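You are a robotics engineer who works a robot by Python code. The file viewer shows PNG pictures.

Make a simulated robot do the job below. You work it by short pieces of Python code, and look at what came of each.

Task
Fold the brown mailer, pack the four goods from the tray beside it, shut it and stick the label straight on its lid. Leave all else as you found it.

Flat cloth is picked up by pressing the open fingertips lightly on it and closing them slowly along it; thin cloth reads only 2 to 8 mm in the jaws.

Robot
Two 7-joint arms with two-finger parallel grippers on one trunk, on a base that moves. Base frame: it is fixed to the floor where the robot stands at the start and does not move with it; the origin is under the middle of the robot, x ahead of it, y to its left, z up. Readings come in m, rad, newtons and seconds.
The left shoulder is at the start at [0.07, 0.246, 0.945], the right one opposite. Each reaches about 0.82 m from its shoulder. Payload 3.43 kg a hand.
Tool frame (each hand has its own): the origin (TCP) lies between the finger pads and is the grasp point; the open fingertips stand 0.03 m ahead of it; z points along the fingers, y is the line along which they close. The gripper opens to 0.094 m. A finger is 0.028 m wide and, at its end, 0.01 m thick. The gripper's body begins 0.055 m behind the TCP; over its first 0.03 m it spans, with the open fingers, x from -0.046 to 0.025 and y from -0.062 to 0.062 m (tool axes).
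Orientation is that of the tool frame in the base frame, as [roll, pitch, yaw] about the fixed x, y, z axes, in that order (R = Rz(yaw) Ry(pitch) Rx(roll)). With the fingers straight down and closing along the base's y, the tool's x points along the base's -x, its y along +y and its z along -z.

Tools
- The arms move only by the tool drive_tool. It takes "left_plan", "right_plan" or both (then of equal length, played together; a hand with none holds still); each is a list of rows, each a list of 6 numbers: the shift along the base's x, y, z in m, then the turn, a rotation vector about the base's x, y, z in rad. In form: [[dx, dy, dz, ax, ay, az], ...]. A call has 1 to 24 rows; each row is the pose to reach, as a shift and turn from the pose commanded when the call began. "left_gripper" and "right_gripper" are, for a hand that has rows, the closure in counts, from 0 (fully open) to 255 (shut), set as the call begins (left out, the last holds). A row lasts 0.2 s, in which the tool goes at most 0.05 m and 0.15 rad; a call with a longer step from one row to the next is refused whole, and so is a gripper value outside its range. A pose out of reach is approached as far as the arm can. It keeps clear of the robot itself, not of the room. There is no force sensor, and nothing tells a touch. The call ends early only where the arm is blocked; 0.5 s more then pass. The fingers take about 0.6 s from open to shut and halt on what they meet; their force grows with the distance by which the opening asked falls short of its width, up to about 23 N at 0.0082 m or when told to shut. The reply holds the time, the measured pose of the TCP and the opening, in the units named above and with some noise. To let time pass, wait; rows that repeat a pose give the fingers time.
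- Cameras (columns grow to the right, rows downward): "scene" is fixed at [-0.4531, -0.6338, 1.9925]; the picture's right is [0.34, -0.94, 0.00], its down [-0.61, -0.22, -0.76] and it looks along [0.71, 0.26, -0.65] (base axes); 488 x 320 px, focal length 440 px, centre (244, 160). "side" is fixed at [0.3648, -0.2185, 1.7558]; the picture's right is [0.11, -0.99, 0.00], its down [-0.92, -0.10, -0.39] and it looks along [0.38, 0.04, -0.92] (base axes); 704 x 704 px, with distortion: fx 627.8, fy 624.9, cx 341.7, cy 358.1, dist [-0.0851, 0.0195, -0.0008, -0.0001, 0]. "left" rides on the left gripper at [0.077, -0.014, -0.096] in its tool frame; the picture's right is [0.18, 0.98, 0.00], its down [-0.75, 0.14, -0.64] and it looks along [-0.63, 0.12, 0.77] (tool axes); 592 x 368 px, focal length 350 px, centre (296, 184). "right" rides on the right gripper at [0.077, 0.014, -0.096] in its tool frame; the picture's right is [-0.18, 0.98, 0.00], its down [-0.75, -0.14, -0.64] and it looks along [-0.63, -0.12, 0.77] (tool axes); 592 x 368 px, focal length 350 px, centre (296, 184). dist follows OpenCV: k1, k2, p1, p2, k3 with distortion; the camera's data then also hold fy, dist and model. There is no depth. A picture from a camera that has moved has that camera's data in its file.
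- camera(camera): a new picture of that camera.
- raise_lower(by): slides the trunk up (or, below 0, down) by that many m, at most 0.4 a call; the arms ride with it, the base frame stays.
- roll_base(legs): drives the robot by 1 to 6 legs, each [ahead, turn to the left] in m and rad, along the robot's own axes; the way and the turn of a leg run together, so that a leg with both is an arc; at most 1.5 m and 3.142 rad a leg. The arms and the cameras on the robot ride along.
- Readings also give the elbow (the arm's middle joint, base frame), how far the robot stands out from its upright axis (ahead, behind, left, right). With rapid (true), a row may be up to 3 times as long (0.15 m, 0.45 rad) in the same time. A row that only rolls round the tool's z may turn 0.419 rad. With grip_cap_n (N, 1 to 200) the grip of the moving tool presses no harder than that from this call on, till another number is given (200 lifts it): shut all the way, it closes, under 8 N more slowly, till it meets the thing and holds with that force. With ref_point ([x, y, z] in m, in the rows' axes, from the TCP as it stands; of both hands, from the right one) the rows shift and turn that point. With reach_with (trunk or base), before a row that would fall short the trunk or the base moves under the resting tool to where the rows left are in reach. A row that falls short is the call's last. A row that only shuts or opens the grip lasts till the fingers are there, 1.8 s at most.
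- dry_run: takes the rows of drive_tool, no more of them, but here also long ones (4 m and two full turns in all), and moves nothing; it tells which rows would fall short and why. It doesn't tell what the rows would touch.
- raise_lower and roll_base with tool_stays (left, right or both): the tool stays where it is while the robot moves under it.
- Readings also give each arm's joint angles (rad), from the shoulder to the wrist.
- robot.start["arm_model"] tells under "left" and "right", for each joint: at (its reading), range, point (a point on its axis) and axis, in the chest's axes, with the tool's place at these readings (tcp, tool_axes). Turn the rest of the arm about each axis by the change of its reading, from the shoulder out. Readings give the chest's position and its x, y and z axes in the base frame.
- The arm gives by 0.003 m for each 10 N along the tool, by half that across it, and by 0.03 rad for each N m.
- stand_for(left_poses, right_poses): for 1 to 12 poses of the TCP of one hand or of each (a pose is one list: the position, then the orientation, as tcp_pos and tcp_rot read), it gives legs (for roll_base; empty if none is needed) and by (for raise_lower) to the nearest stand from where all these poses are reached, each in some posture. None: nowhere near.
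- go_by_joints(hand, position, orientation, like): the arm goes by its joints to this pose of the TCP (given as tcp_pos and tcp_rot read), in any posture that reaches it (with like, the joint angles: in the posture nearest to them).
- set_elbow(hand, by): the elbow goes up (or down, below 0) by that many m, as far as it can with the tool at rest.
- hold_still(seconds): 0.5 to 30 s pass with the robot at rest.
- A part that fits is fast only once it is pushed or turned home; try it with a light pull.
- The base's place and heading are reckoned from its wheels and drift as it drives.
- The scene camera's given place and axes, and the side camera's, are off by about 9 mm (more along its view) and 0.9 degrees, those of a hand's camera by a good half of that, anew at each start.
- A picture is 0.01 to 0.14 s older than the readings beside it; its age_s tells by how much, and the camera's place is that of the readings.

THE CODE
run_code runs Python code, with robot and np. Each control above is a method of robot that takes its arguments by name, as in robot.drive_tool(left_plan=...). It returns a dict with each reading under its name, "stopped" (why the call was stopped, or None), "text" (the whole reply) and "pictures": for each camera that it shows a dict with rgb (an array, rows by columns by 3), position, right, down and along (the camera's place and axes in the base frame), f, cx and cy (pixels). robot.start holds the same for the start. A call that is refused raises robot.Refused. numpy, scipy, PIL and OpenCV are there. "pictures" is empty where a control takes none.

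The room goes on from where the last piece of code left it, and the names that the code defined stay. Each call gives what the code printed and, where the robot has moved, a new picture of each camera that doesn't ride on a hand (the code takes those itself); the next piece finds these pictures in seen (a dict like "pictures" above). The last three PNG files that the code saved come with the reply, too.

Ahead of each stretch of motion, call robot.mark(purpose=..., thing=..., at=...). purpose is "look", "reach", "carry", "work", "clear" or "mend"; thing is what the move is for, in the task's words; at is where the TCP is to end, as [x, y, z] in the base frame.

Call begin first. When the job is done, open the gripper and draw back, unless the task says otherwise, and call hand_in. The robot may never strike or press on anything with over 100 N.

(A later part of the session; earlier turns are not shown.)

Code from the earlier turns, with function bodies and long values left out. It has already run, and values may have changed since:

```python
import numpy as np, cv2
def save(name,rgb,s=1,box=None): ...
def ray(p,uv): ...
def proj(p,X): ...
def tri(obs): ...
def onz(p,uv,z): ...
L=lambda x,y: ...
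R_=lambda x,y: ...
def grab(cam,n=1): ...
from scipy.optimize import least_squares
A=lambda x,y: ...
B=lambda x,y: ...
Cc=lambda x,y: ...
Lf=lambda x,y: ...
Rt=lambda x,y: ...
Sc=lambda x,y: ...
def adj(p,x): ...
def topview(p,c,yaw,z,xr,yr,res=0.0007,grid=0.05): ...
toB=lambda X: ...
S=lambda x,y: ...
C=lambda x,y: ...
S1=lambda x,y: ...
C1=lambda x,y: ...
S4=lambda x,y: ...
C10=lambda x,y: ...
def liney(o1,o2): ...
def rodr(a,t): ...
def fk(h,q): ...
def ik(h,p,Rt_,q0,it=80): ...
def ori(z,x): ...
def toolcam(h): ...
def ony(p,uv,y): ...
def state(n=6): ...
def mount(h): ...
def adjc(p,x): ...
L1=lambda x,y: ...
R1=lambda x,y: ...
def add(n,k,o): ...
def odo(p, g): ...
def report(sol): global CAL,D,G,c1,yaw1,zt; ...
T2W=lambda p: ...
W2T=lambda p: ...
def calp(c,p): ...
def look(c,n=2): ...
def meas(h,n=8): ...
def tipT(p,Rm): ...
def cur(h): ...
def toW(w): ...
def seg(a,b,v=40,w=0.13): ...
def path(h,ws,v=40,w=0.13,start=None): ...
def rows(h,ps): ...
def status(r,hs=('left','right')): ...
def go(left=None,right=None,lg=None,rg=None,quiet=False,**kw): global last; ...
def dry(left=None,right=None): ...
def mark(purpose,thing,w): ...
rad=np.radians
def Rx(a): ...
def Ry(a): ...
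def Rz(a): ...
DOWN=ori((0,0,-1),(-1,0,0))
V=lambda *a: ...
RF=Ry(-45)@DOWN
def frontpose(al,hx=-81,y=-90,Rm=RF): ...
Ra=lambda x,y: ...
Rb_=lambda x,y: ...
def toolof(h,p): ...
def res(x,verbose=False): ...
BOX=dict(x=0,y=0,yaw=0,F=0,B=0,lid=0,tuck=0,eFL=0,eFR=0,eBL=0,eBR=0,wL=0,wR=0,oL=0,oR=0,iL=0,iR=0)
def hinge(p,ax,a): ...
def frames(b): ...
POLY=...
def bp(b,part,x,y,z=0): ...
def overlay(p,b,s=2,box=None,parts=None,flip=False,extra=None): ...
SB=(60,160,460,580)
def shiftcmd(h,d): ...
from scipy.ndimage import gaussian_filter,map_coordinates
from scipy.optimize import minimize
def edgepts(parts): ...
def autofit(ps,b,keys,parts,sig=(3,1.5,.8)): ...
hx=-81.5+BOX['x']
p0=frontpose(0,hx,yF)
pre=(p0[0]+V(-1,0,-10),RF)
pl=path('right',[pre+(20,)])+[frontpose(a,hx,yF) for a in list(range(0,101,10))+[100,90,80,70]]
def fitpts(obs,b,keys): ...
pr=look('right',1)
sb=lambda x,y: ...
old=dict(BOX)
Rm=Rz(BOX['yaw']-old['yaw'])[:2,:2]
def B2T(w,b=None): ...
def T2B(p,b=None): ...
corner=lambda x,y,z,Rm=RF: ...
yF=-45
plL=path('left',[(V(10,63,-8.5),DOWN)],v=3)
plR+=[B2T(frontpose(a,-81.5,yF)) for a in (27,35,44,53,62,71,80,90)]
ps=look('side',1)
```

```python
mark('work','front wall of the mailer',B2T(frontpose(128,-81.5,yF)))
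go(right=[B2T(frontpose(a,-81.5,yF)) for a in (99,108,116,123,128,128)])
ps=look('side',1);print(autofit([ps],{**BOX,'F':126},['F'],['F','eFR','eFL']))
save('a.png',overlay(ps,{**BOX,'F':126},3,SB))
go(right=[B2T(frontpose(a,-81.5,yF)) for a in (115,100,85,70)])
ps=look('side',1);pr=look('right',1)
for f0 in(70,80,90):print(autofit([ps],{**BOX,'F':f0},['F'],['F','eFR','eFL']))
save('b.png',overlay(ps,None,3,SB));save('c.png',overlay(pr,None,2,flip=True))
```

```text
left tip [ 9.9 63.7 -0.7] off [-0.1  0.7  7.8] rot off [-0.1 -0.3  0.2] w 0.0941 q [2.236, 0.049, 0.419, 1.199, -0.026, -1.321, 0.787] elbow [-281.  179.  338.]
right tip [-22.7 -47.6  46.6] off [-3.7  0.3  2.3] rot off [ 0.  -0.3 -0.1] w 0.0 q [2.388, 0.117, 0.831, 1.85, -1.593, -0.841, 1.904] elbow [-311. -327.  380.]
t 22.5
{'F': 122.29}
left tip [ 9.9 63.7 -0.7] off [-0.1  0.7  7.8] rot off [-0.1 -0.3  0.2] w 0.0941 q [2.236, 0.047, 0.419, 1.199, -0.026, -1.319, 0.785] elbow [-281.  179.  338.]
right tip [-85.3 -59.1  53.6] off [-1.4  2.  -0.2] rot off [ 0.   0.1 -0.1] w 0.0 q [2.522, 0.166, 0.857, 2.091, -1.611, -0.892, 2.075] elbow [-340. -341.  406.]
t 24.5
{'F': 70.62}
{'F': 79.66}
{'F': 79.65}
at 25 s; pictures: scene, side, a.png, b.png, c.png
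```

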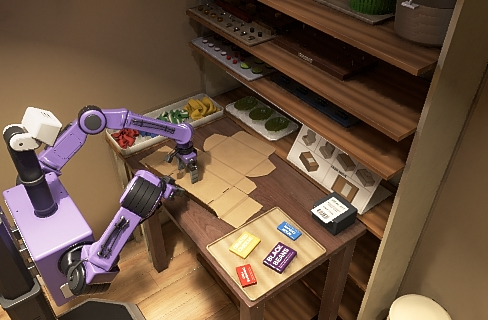

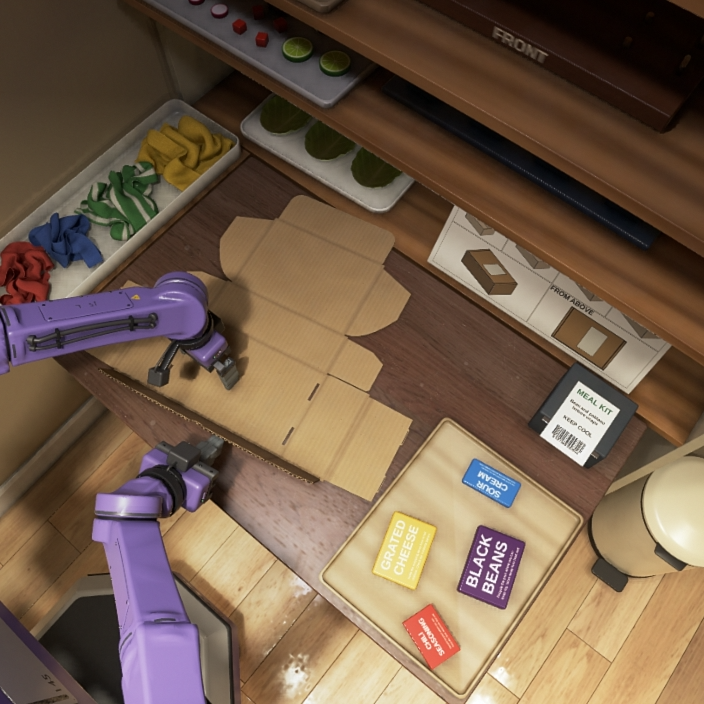

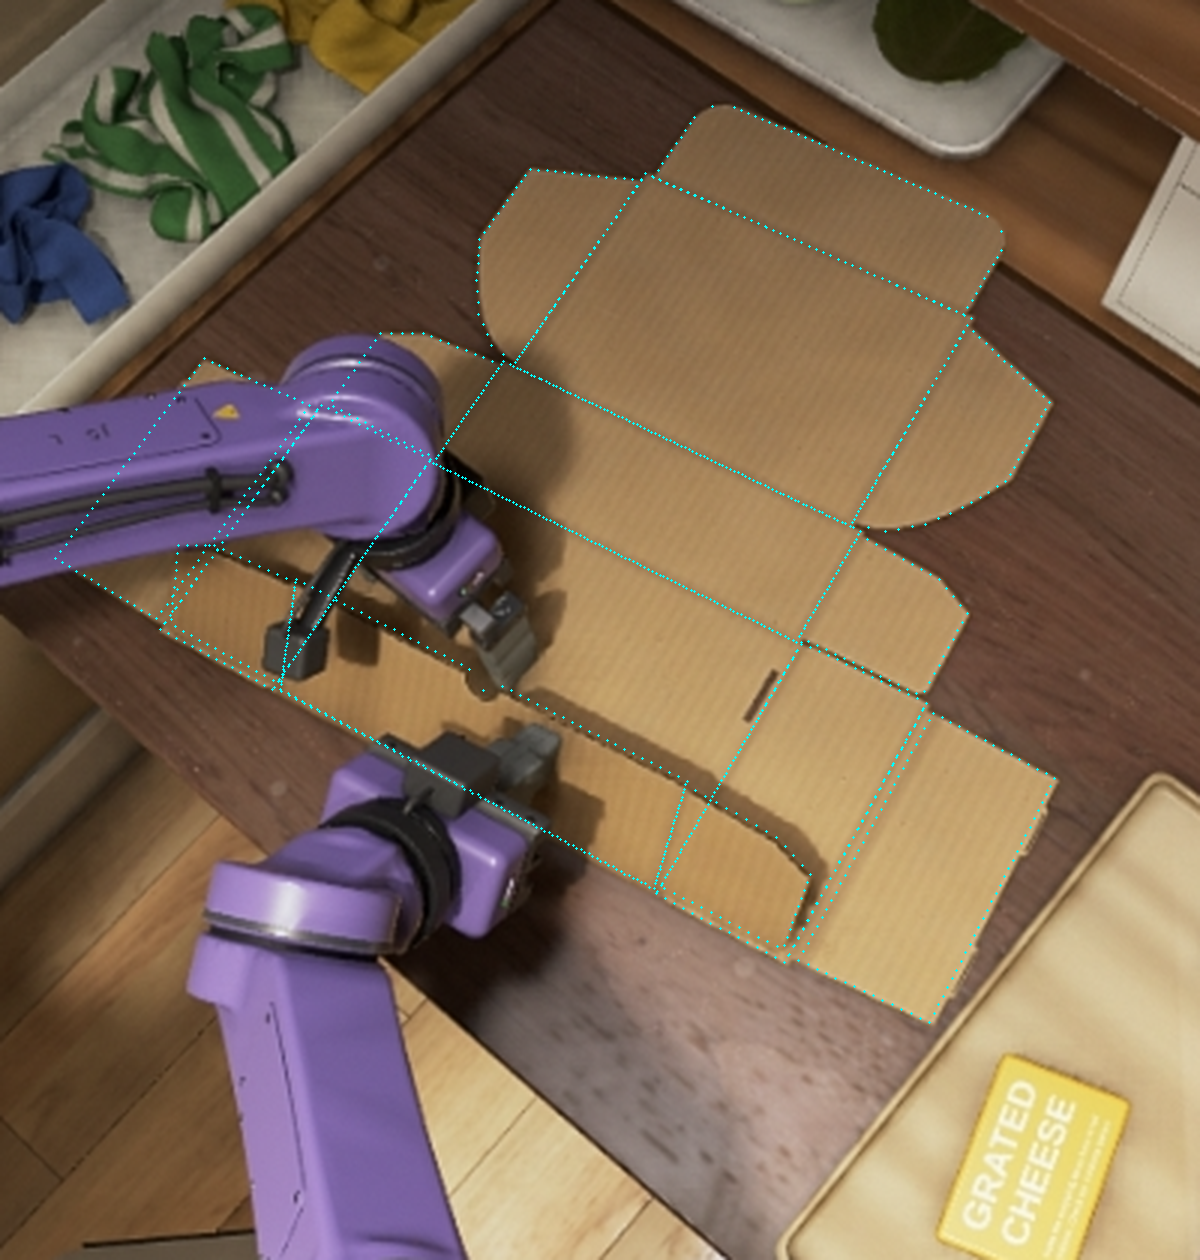

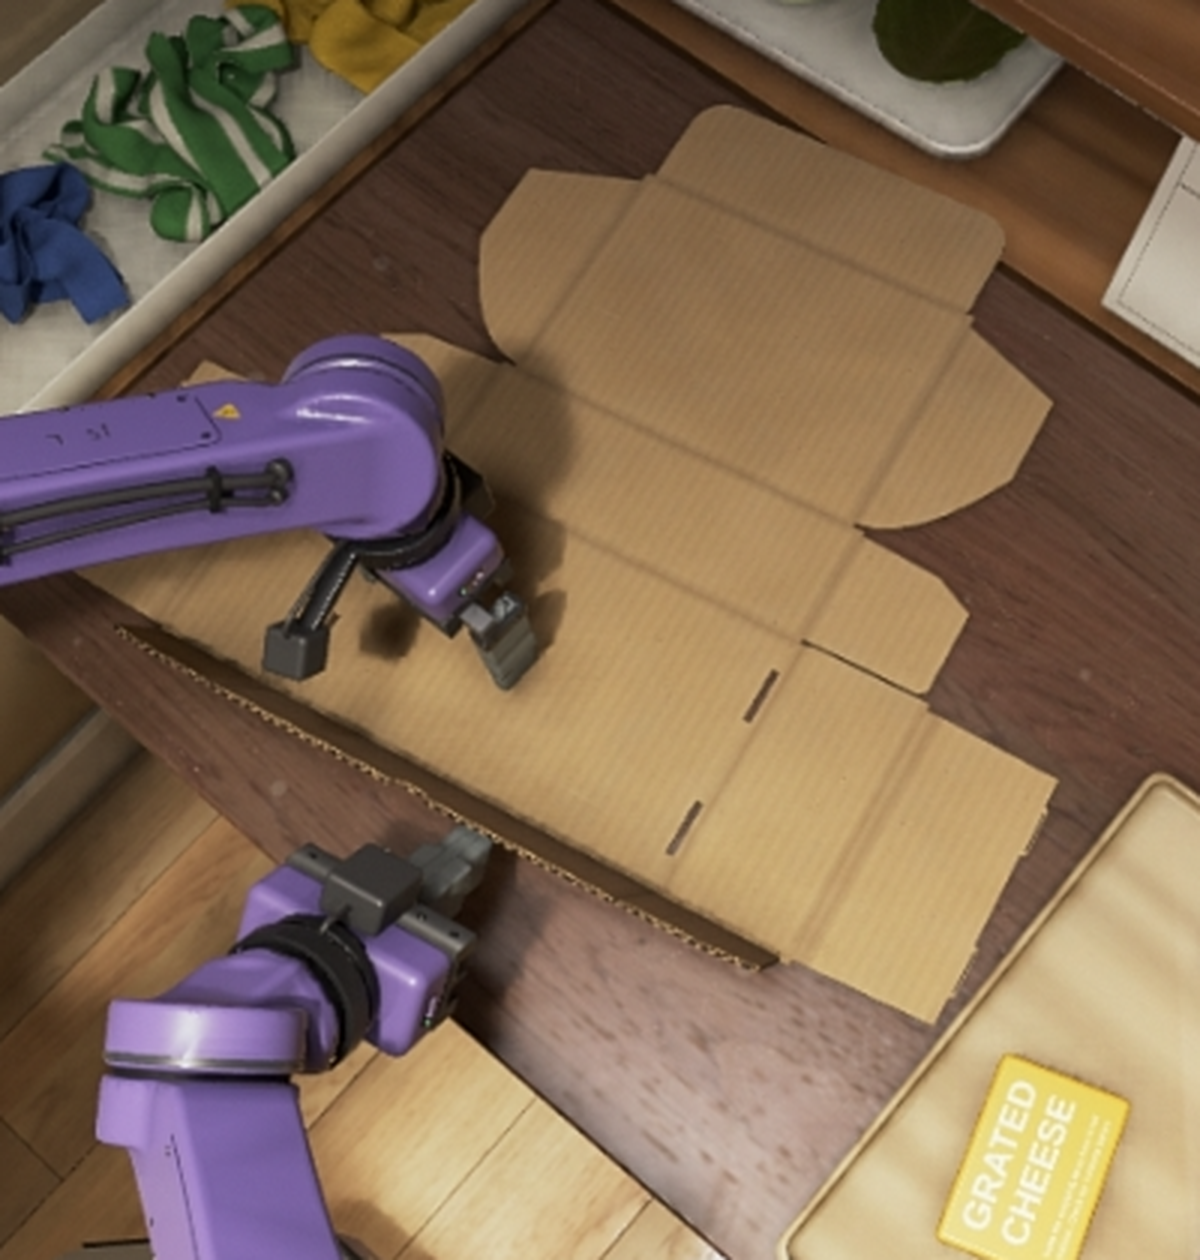

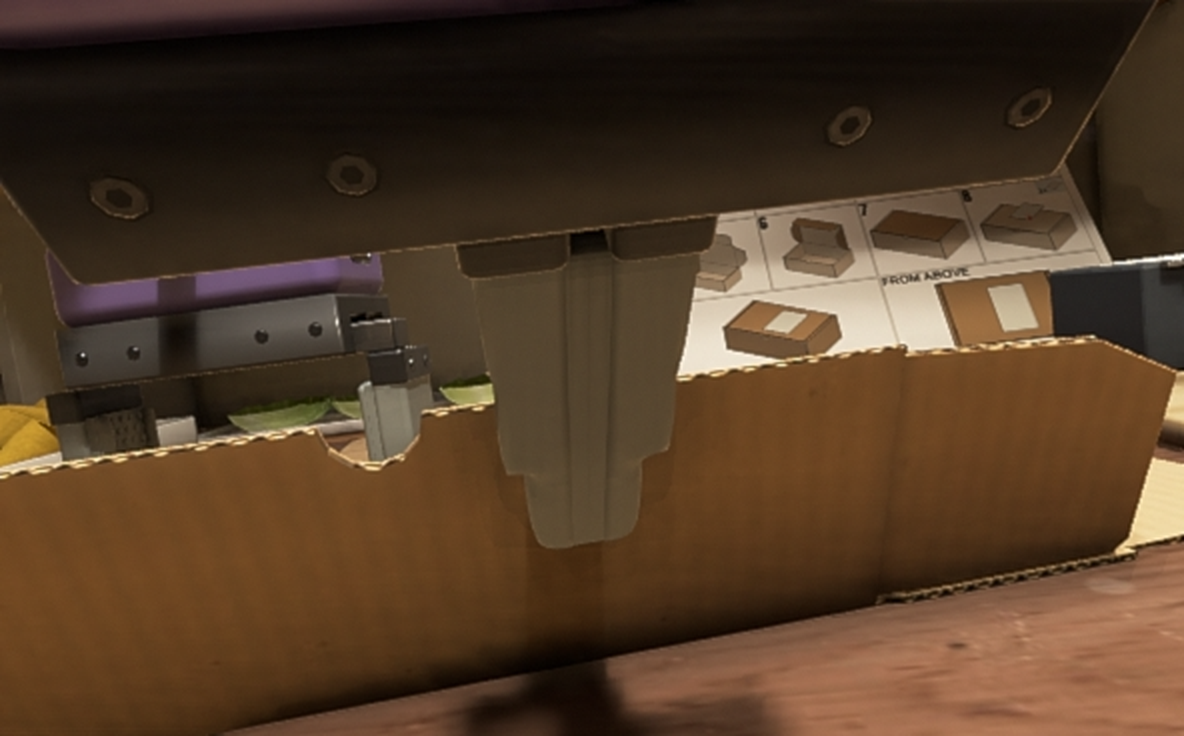

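```python
fl=lambda x,y,s=2:(592-x/s,368-y/s)
print(fitpts([(pr,fl(1176,372),'eFR',(-142,-200.3,-2.4)),(pr,fl(322,434),'F',(-160,10.5,-2.4)),(pr,fl(420,416),'F',(-160,-10.5,-2.4)),(pr,fl(903,351),'F',(-160,-122.5,-2.4)),(ps,sb(116,629),'eFL',(-142,200.3,-1.2)),(ps,sb(768,962),'eFR',(-142,-200.3,-1.2))],{**BOX,'F':68},['F']))
p,Rm=tipT(*meas('right',1)[:2]);c=T2B(p-14*Rm[:,0]);print(c,np.degrees(np.arctan2(c[2]+1.2,-81.5-c[0])))
save('a.png',overlay(ps,None,10,(190,410,270,480)))
save('b.png',overlay(pr,None,5,(20,170,260,290),flip=True))
```

```text
res [ 2.5 -0.4  3.3 -0.1  1.8 -1.8  1.1  0.7 -1.2 -1.8 -4.   2.3]
{'F': 69.74}
[-105.4226  -42.3959   63.7566] 69.78195546115126
at 25 s; pictures: a.png, b.png
```

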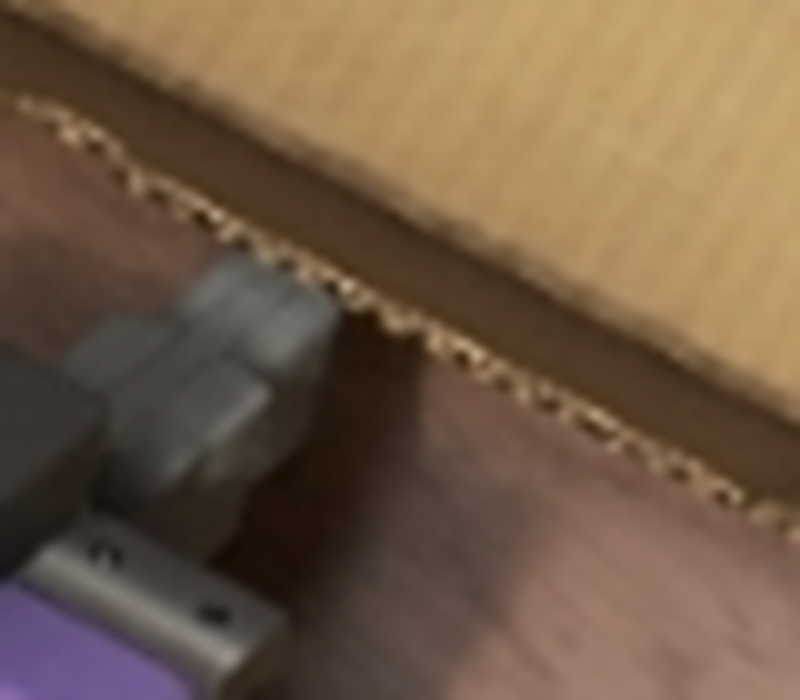

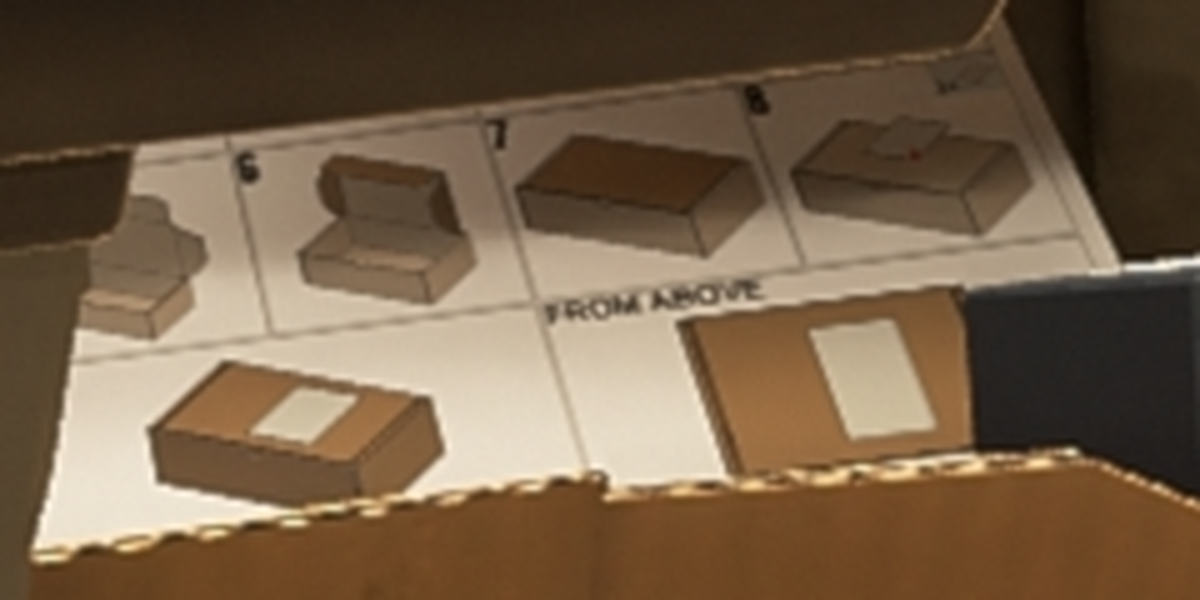

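```python
mark('clear','front wall of the mailer',B2T(corner(-140,yF,48)))
go(right=[B2T(frontpose(58,-81.5,yF)),B2T(corner(-130,yF,50)),B2T(corner(-140,yF,46))])
ps=look('side',1);pr=look('right',1)
for f0 in(45,52,60,68):print(autofit([ps,pr],{**BOX,'F':f0},['F'],['F','eFR','eFL']))
save('b.png',overlay(ps,{**BOX,'F':60},3,SB));save('c.png',overlay(pr,{**BOX,'F':60},2,flip=True,parts=['F','eFR']))
```

```text
left tip [ 9.9 63.7 -0.7] off [-0.1  0.7  7.8] rot off [-0.1 -0.3  0.2] w 0.0941 q [2.236, 0.047, 0.419, 1.199, -0.026, -1.319, 0.785] elbow [-281.  179.  338.]
right tip [-118.5  -66.4   34. ] off [-1.3  1.4 -2.1] rot off [-0.  -0.1 -0.2] w 0.0 q [2.548, 0.15, 0.855, 2.208, -1.691, -0.918, 2.241] elbow [-347. -335.  412.]
t 25.8
{'F': 58.63}
{'F': 58.64}
{'F': 58.64}
{'F': 58.63}
at 26 s; pictures: scene, side, b.png, c.png
```

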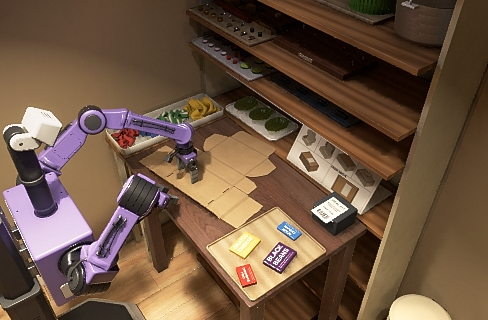

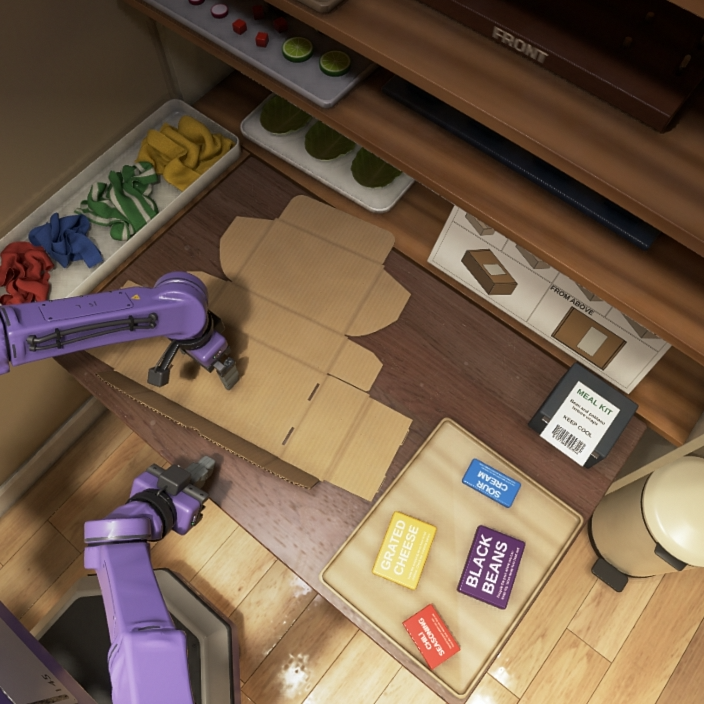

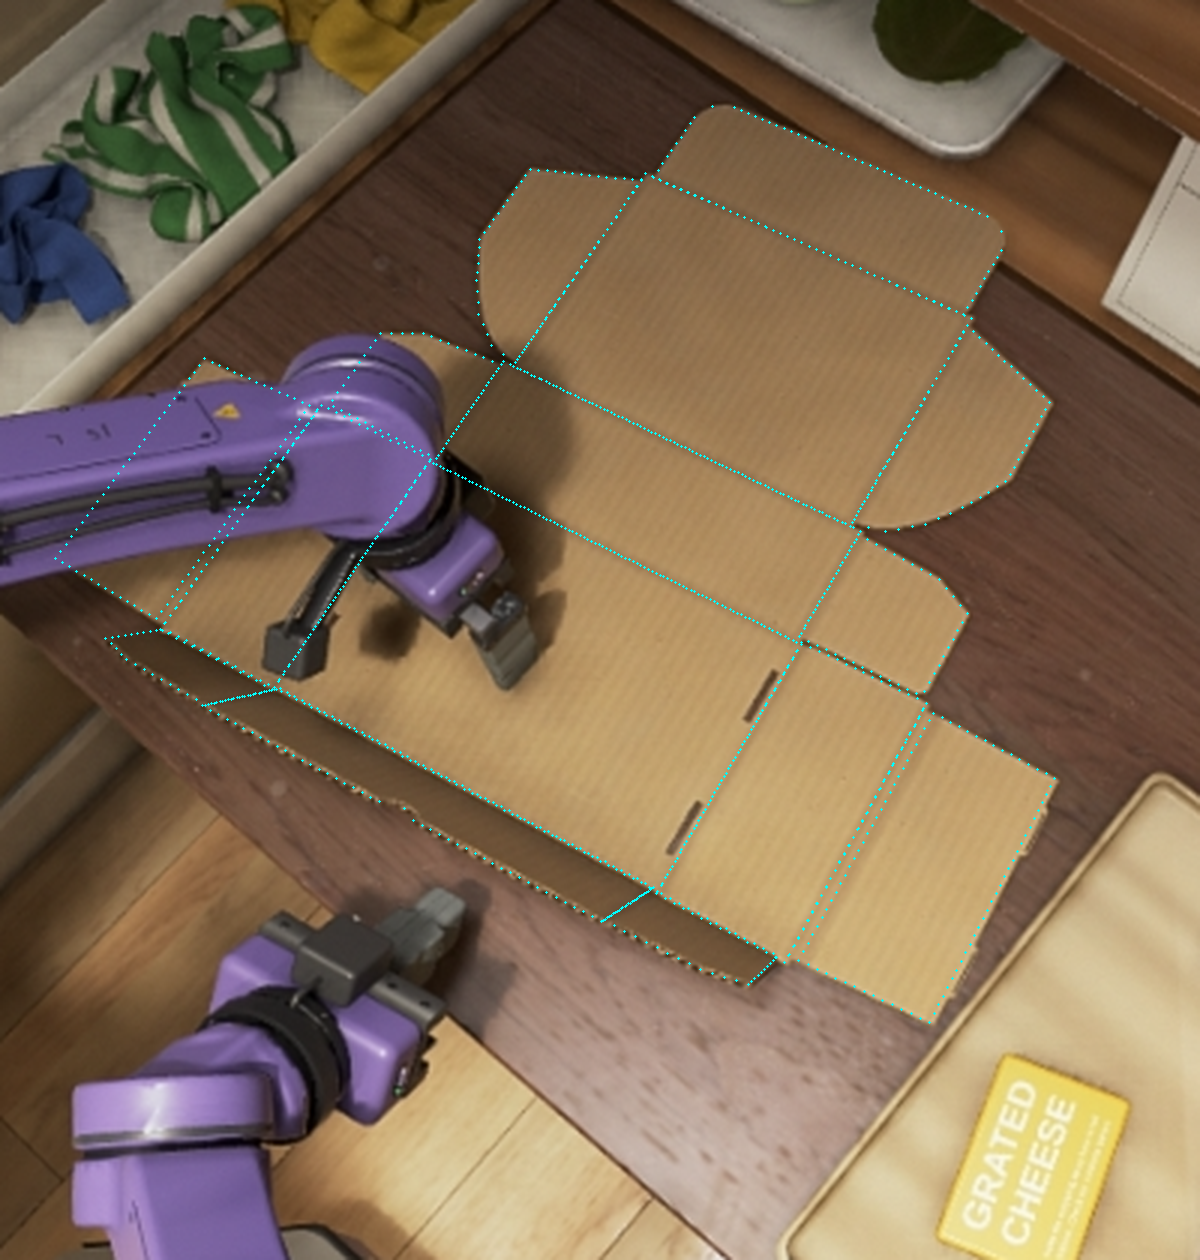

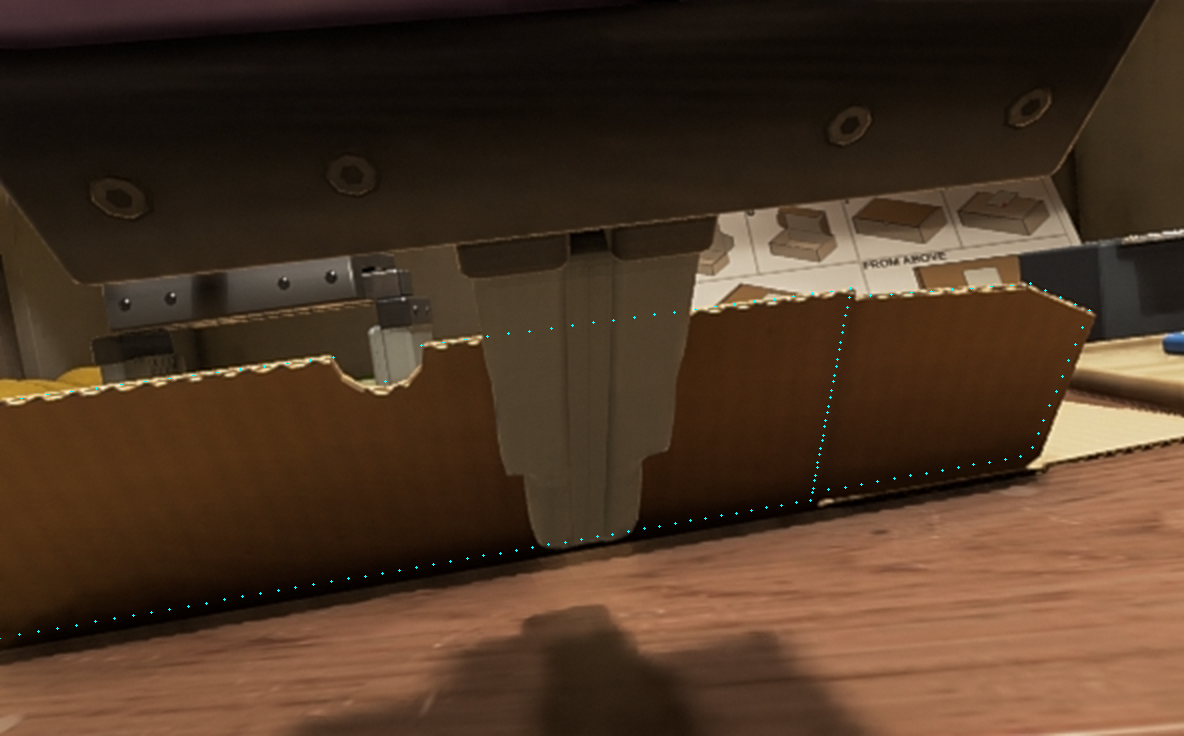

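```python
BOX['F']=58.6
hold=B2T((V(42,58,0),DOWN))[0]
mark('reach','base of the mailer',(hold+V(0,0,-8),DOWN))
def frontpose2(al,y):
    if al<=135: return frontpose(al,-81.5,y)
    d=V(-np.cos(rad(al)),0,np.sin(rad(al)));n=V(-np.sin(rad(al)),0,-np.cos(rad(al)))
    return (V(-81.5,y,-0.8)+42*d+n-14*RF[:,0],RF)
plL=path('left',[(V(10,63,5),DOWN),(hold+V(0,0,5),DOWN),(hold+V(0,0,-1),DOWN),(hold+V(0,0,-8.5),DOWN)],v=25)
plR=[cur('right')]*2+path('right',[B2T(frontpose2(54,yF))],v=10)
go(left=plL,right=plR,quiet=True)
mark('work','front wall of the mailer',B2T(frontpose2(176,yF)))
go(right=[B2T(frontpose2(a,yF)) for a in (66,80,94,108,122,135,146,156,165,172,177)])
ps=look('side',1);pr=look('right',1)
print(tipT(*meas('right',1)[:2])[0]-cur('right')[0])
for f0 in(160,168,174):print(autofit([ps,pr],{**BOX,'F':f0},['F'],['F','eFR','eFL']))
save('b.png',overlay(ps,{**BOX,'F':168},3,SB));save('c.png',overlay(pr,{**BOX,'F':168},2,flip=True,parts=['F','eFR']));save('a.png',overlay(look('left',1),{**BOX,'F':168},2,flip=True,parts=['F','eFL']))
```

```text
left tip [47.5 71.1 -0.3] off [-3.  -0.   8.2] rot off [ 0.1 -0.5  0.2] w 0.094 q [2.084, 0.01, 0.417, 0.916, 0.03, -1.456, 0.763] elbow [-258.  166.  301.]
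right tip [ -2.6 -44.3  29.2] off [-3.2 -0.3 16.9] rot off [ 0.2 -1.3 -0. ] w 0.0 q [2.311, 0.077, 0.799, 1.77, -1.672, -0.81, 1.927] elbow [-297. -314.  364.]
t 30.0
[ 0.2525  0.7927 14.5521]
{'F': 150.35}
{'F': 171.14}
{'F': 171.14}
at 31 s; pictures: scene, side, b.png, c.png, a.png
```

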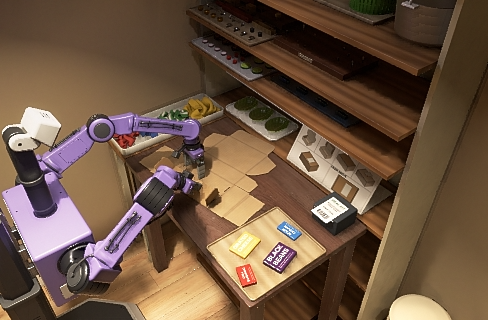

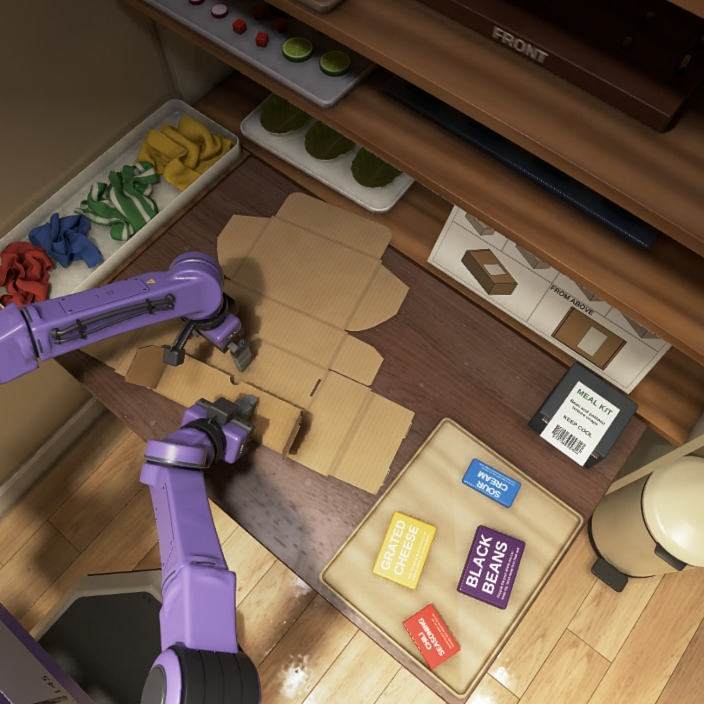

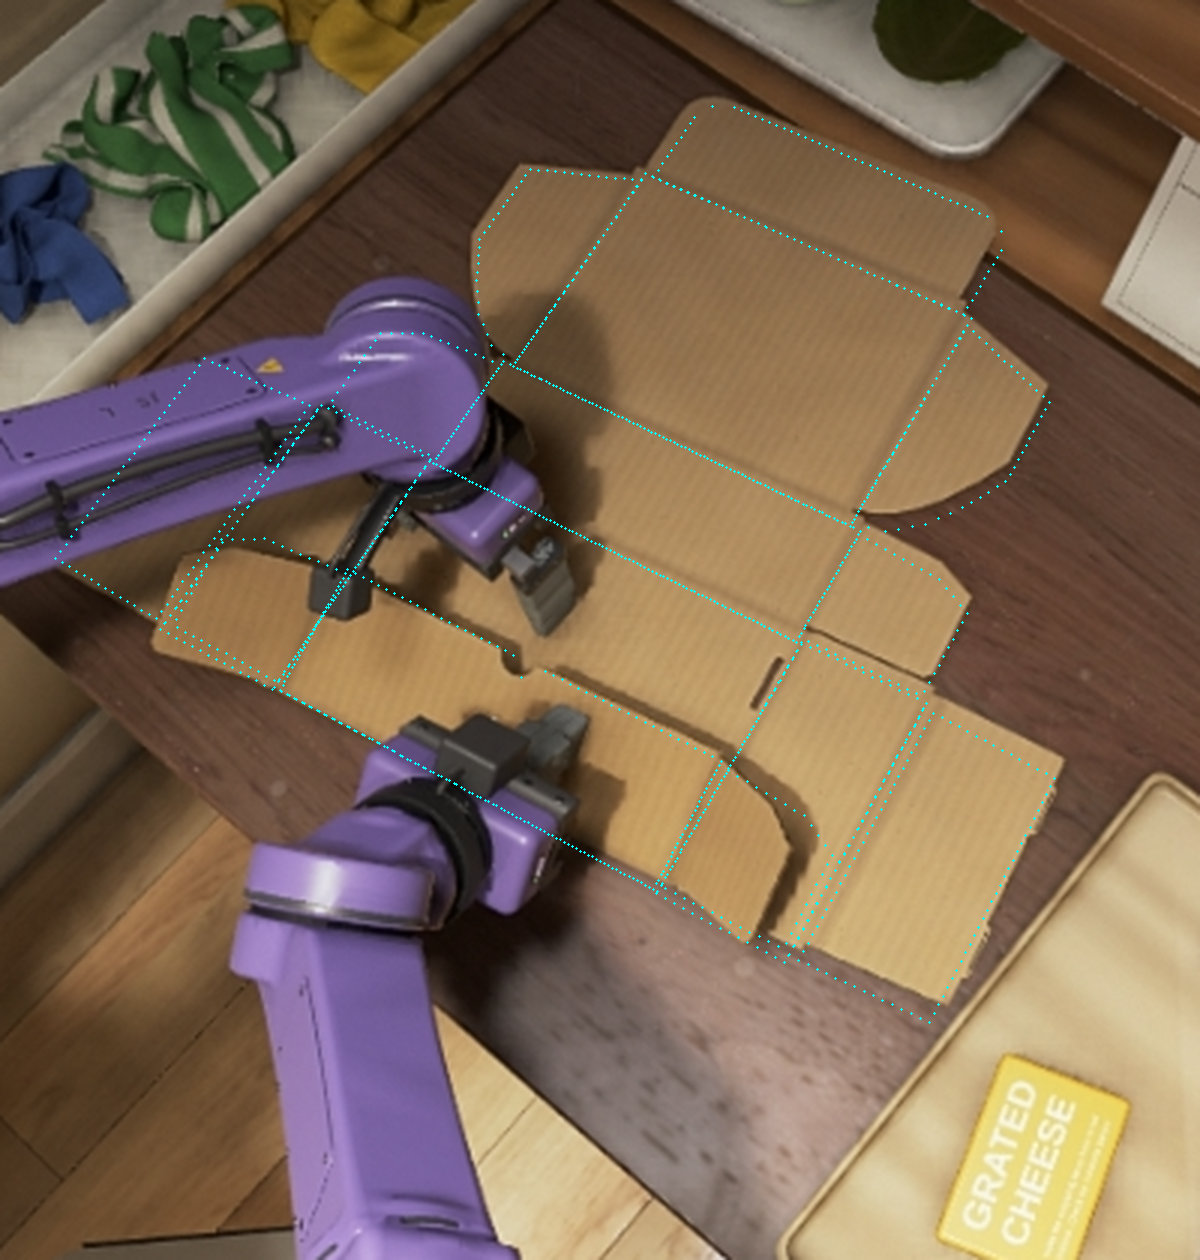

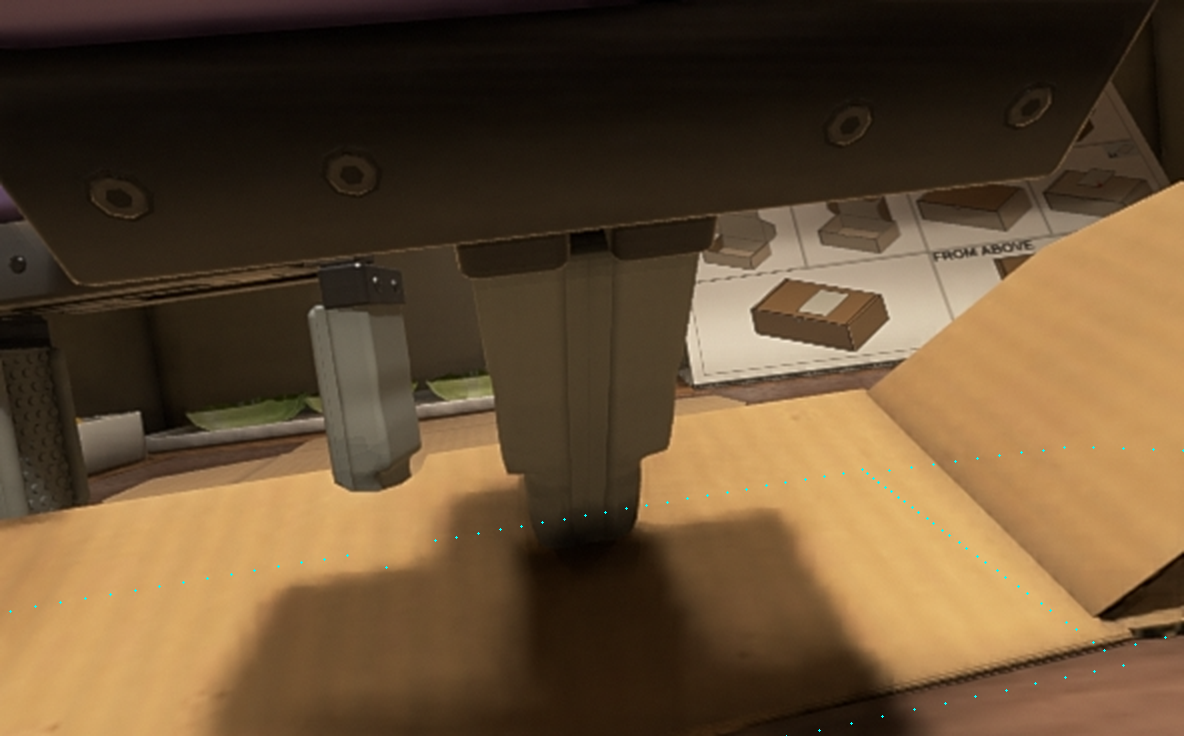

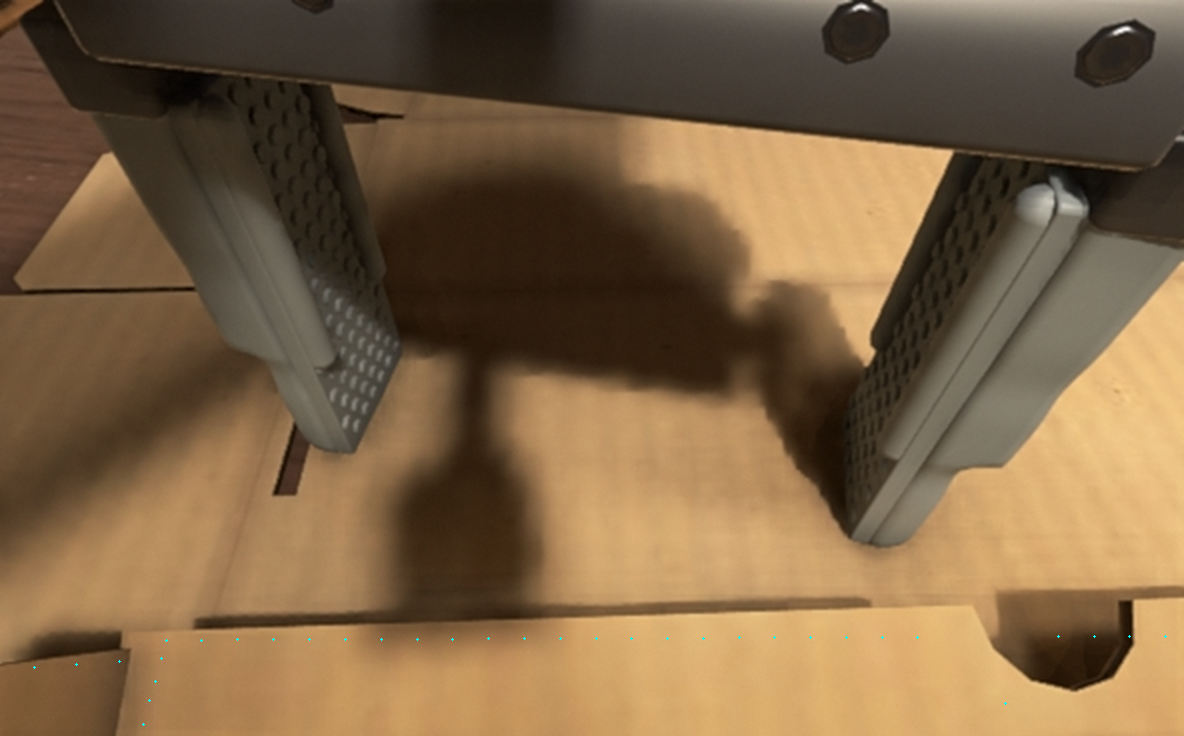

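```python
b1={**BOX,'F':150,'eFR':-30,'eFL':-30}
b1.update(fitpts([(ps,sb(1047,385),'wR',(289,-183.5)),(ps,sb(519,164),'wL',(289,183)),(ps,sb(1063,760),'iR',(76,-287.5)),(ps,sb(947,1003),'iR',(-76,-287.5)),(ps,sb(806,628),'base',(83,-124)),(pr,fl(866,390),'F',(-160,-122.5,-2.4)),(ps,sb(722,757),'F',(-160,-122.5,-2.4)),(ps,sb(790,846),'eFR',(-142,-200.3,-2.4)),(ps,sb(184,556),'eFL',(-142,200.3,-2.4))],b1,['x','y','yaw','F','eFR','eFL']));print(b1)
BOX.update({k:b1[k] for k in('x','y','yaw')})
mark('clear','front wall of the mailer',B2T(corner(-128,yF,52)))
go(right=[B2T(frontpose2(a,yF)) for a in (152,138,120,102,84,68)]+[B2T(corner(-128,yF,52))])
ps=look('side',1);pr=look('right',1)
for f0 in(60,70,80):print(autofit([ps,pr],{**BOX,'F':f0},['F'],['F']))
save('b.png',overlay(ps,{**BOX,'F':72},3,SB));save('c.png',overlay(pr,{**BOX,'F':72},2,flip=True,parts=['F','eFR']))
```

```text
res [-0.5  0.4 -0.3  1.4  0.3  0.1  0.6  1.3 -0.4  0.9  0.5  0.5 -0.1 -1.4  0.1 -0.4  0.9 -0.2]
{'x': 23.52, 'y': 4.33, 'yaw': 13.32, 'F': 153.07, 'B': 0, 'lid': 0, 'tuck': 0, 'eFL': -35.48, 'eFR': -37.73, 'eBL': 0, 'eBR': 0, 'wL': 0, 'wR': 0, 'oL': 0, 'oR': 0, 'iL': 0, 'iR': 0}
left tip [49.4 70.7  0.6] off [-1.1 -0.4  9.1] rot off [-0.  -0.2  0.3] w 0.0936 q [2.089, 0.01, 0.419, 0.918, 0.035, -1.468, 0.77] elbow [-261.  170.  301.]
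right tip [-98.6 -68.1  41.9] off [ 1.7  3.1 -0.2] rot off [ 0.1 -0.4 -0. ] w 0.0 q [2.522, 0.194, 0.836, 2.169, -1.724, -0.881, 2.147] elbow [-341. -349.  403.]
t 32.9
{'F': 62.06}
{'F': 79.77}
{'F': 79.77}
at 33 s; pictures: scene, side, b.png, c.png
```

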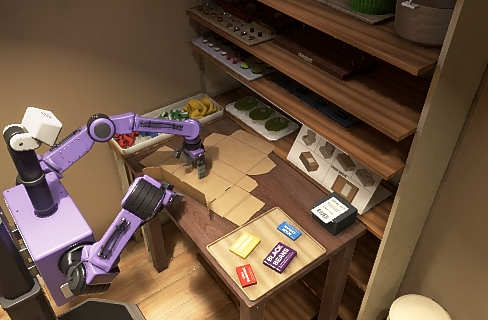

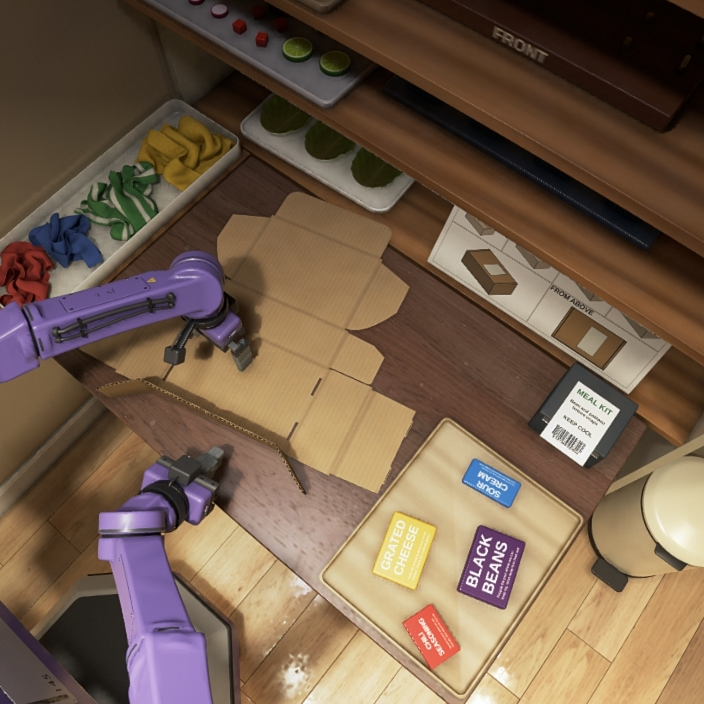

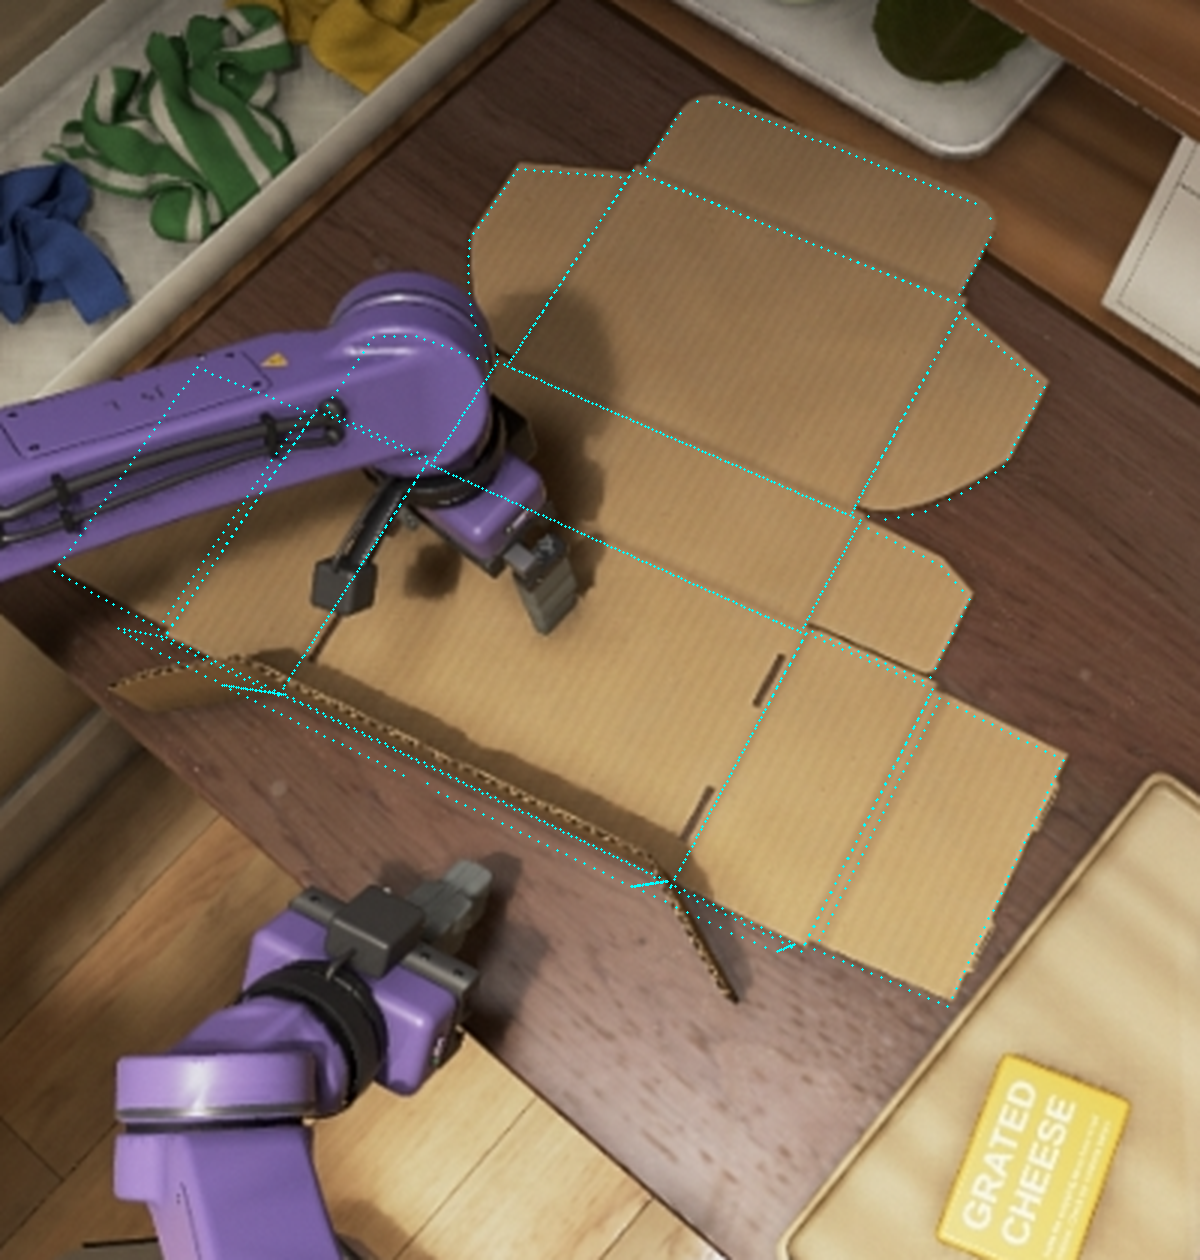

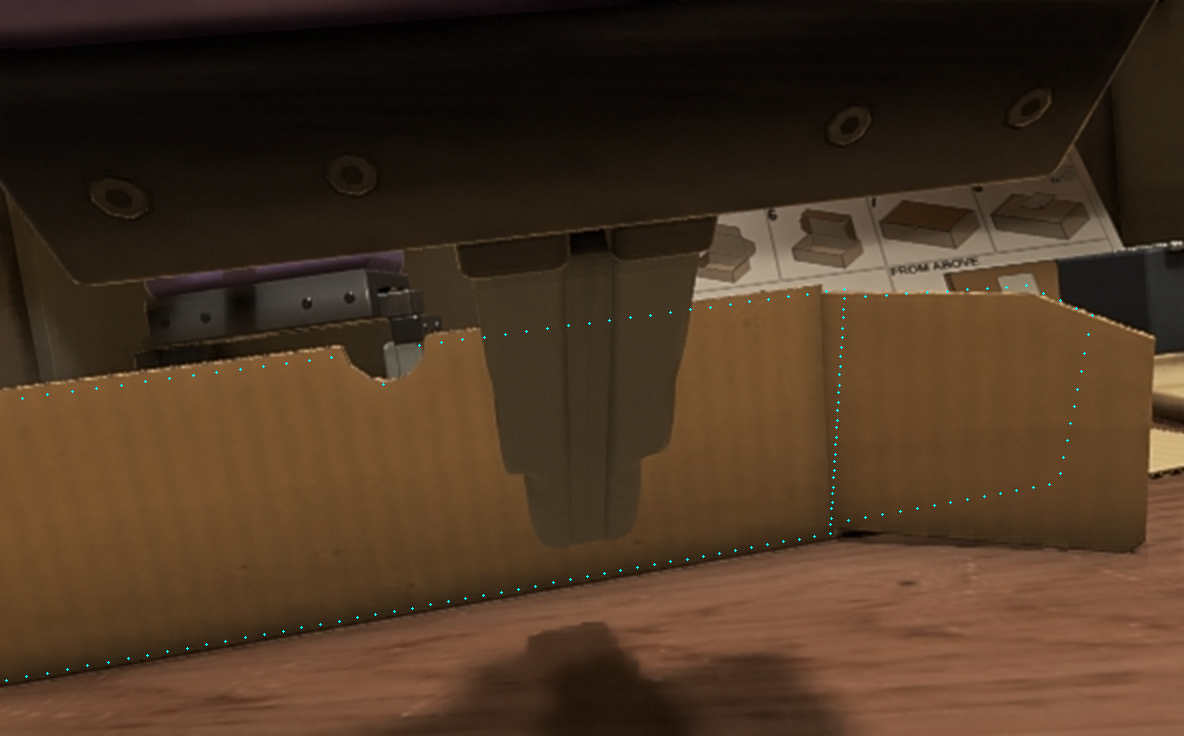

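```python
b1={**BOX,'F':85,'eFR':-35,'eFL':-35}
b1.update(autofit([ps],b1,['x','y','yaw'],[k for k in POLY if k not in('F','eFL','eFR','oL','iL','sL','eBL')],sig=(1.5,.8)))
b1.update(fitpts([(pr,fl(821,286),'F',(-160,-122.5,-2.4)),(pr,fl(342,347),'F',(-160,10.5,-2.4)),(pr,fl(425,335),'F',(-160,-10.5,-2.4)),(pr,fl(1154,338),'eFR',(-142,-200.3,-2.4)),(ps,sb(737,998),'eFR',(-142,-200.3,-1.2)),(ps,sb(110,688),'eFL',(-142,200.3,-1.2)),(ps,sb(245,657),'F',(-160,122.5,-1.2)),(ps,sb(655,860),'F',(-160,-122.5,-1.2))],b1,['F','eFR','eFL']));print(b1)
BOX.update(b1)
save('b.png',overlay(ps,BOX,3,SB));save('c.png',overlay(pr,BOX,2,flip=True,parts=['F','eFR','oR']));save('a.png',overlay(pr,None,6,(0,60,220,250),flip=True))
```

```text
res [-1.7  1.3 -4.3  0.8 -3.   0.   1.5 -1.8 -0.9 -1.5  1.6 -0.1 -1.6  0.7 -1.8 -0.4]
{'x': 29.91, 'y': 4.02, 'yaw': 13.3, 'F': 80.41, 'B': 0, 'lid': 0, 'tuck': 0, 'eFL': -33.71, 'eFR': -32.36, 'eBL': 0, 'eBR': 0, 'wL': 0, 'wR': 0, 'oL': 0, 'oR': 0, 'iL': 0, 'iR': 0}
at 33 s; pictures: b.png, c.png, a.png
```

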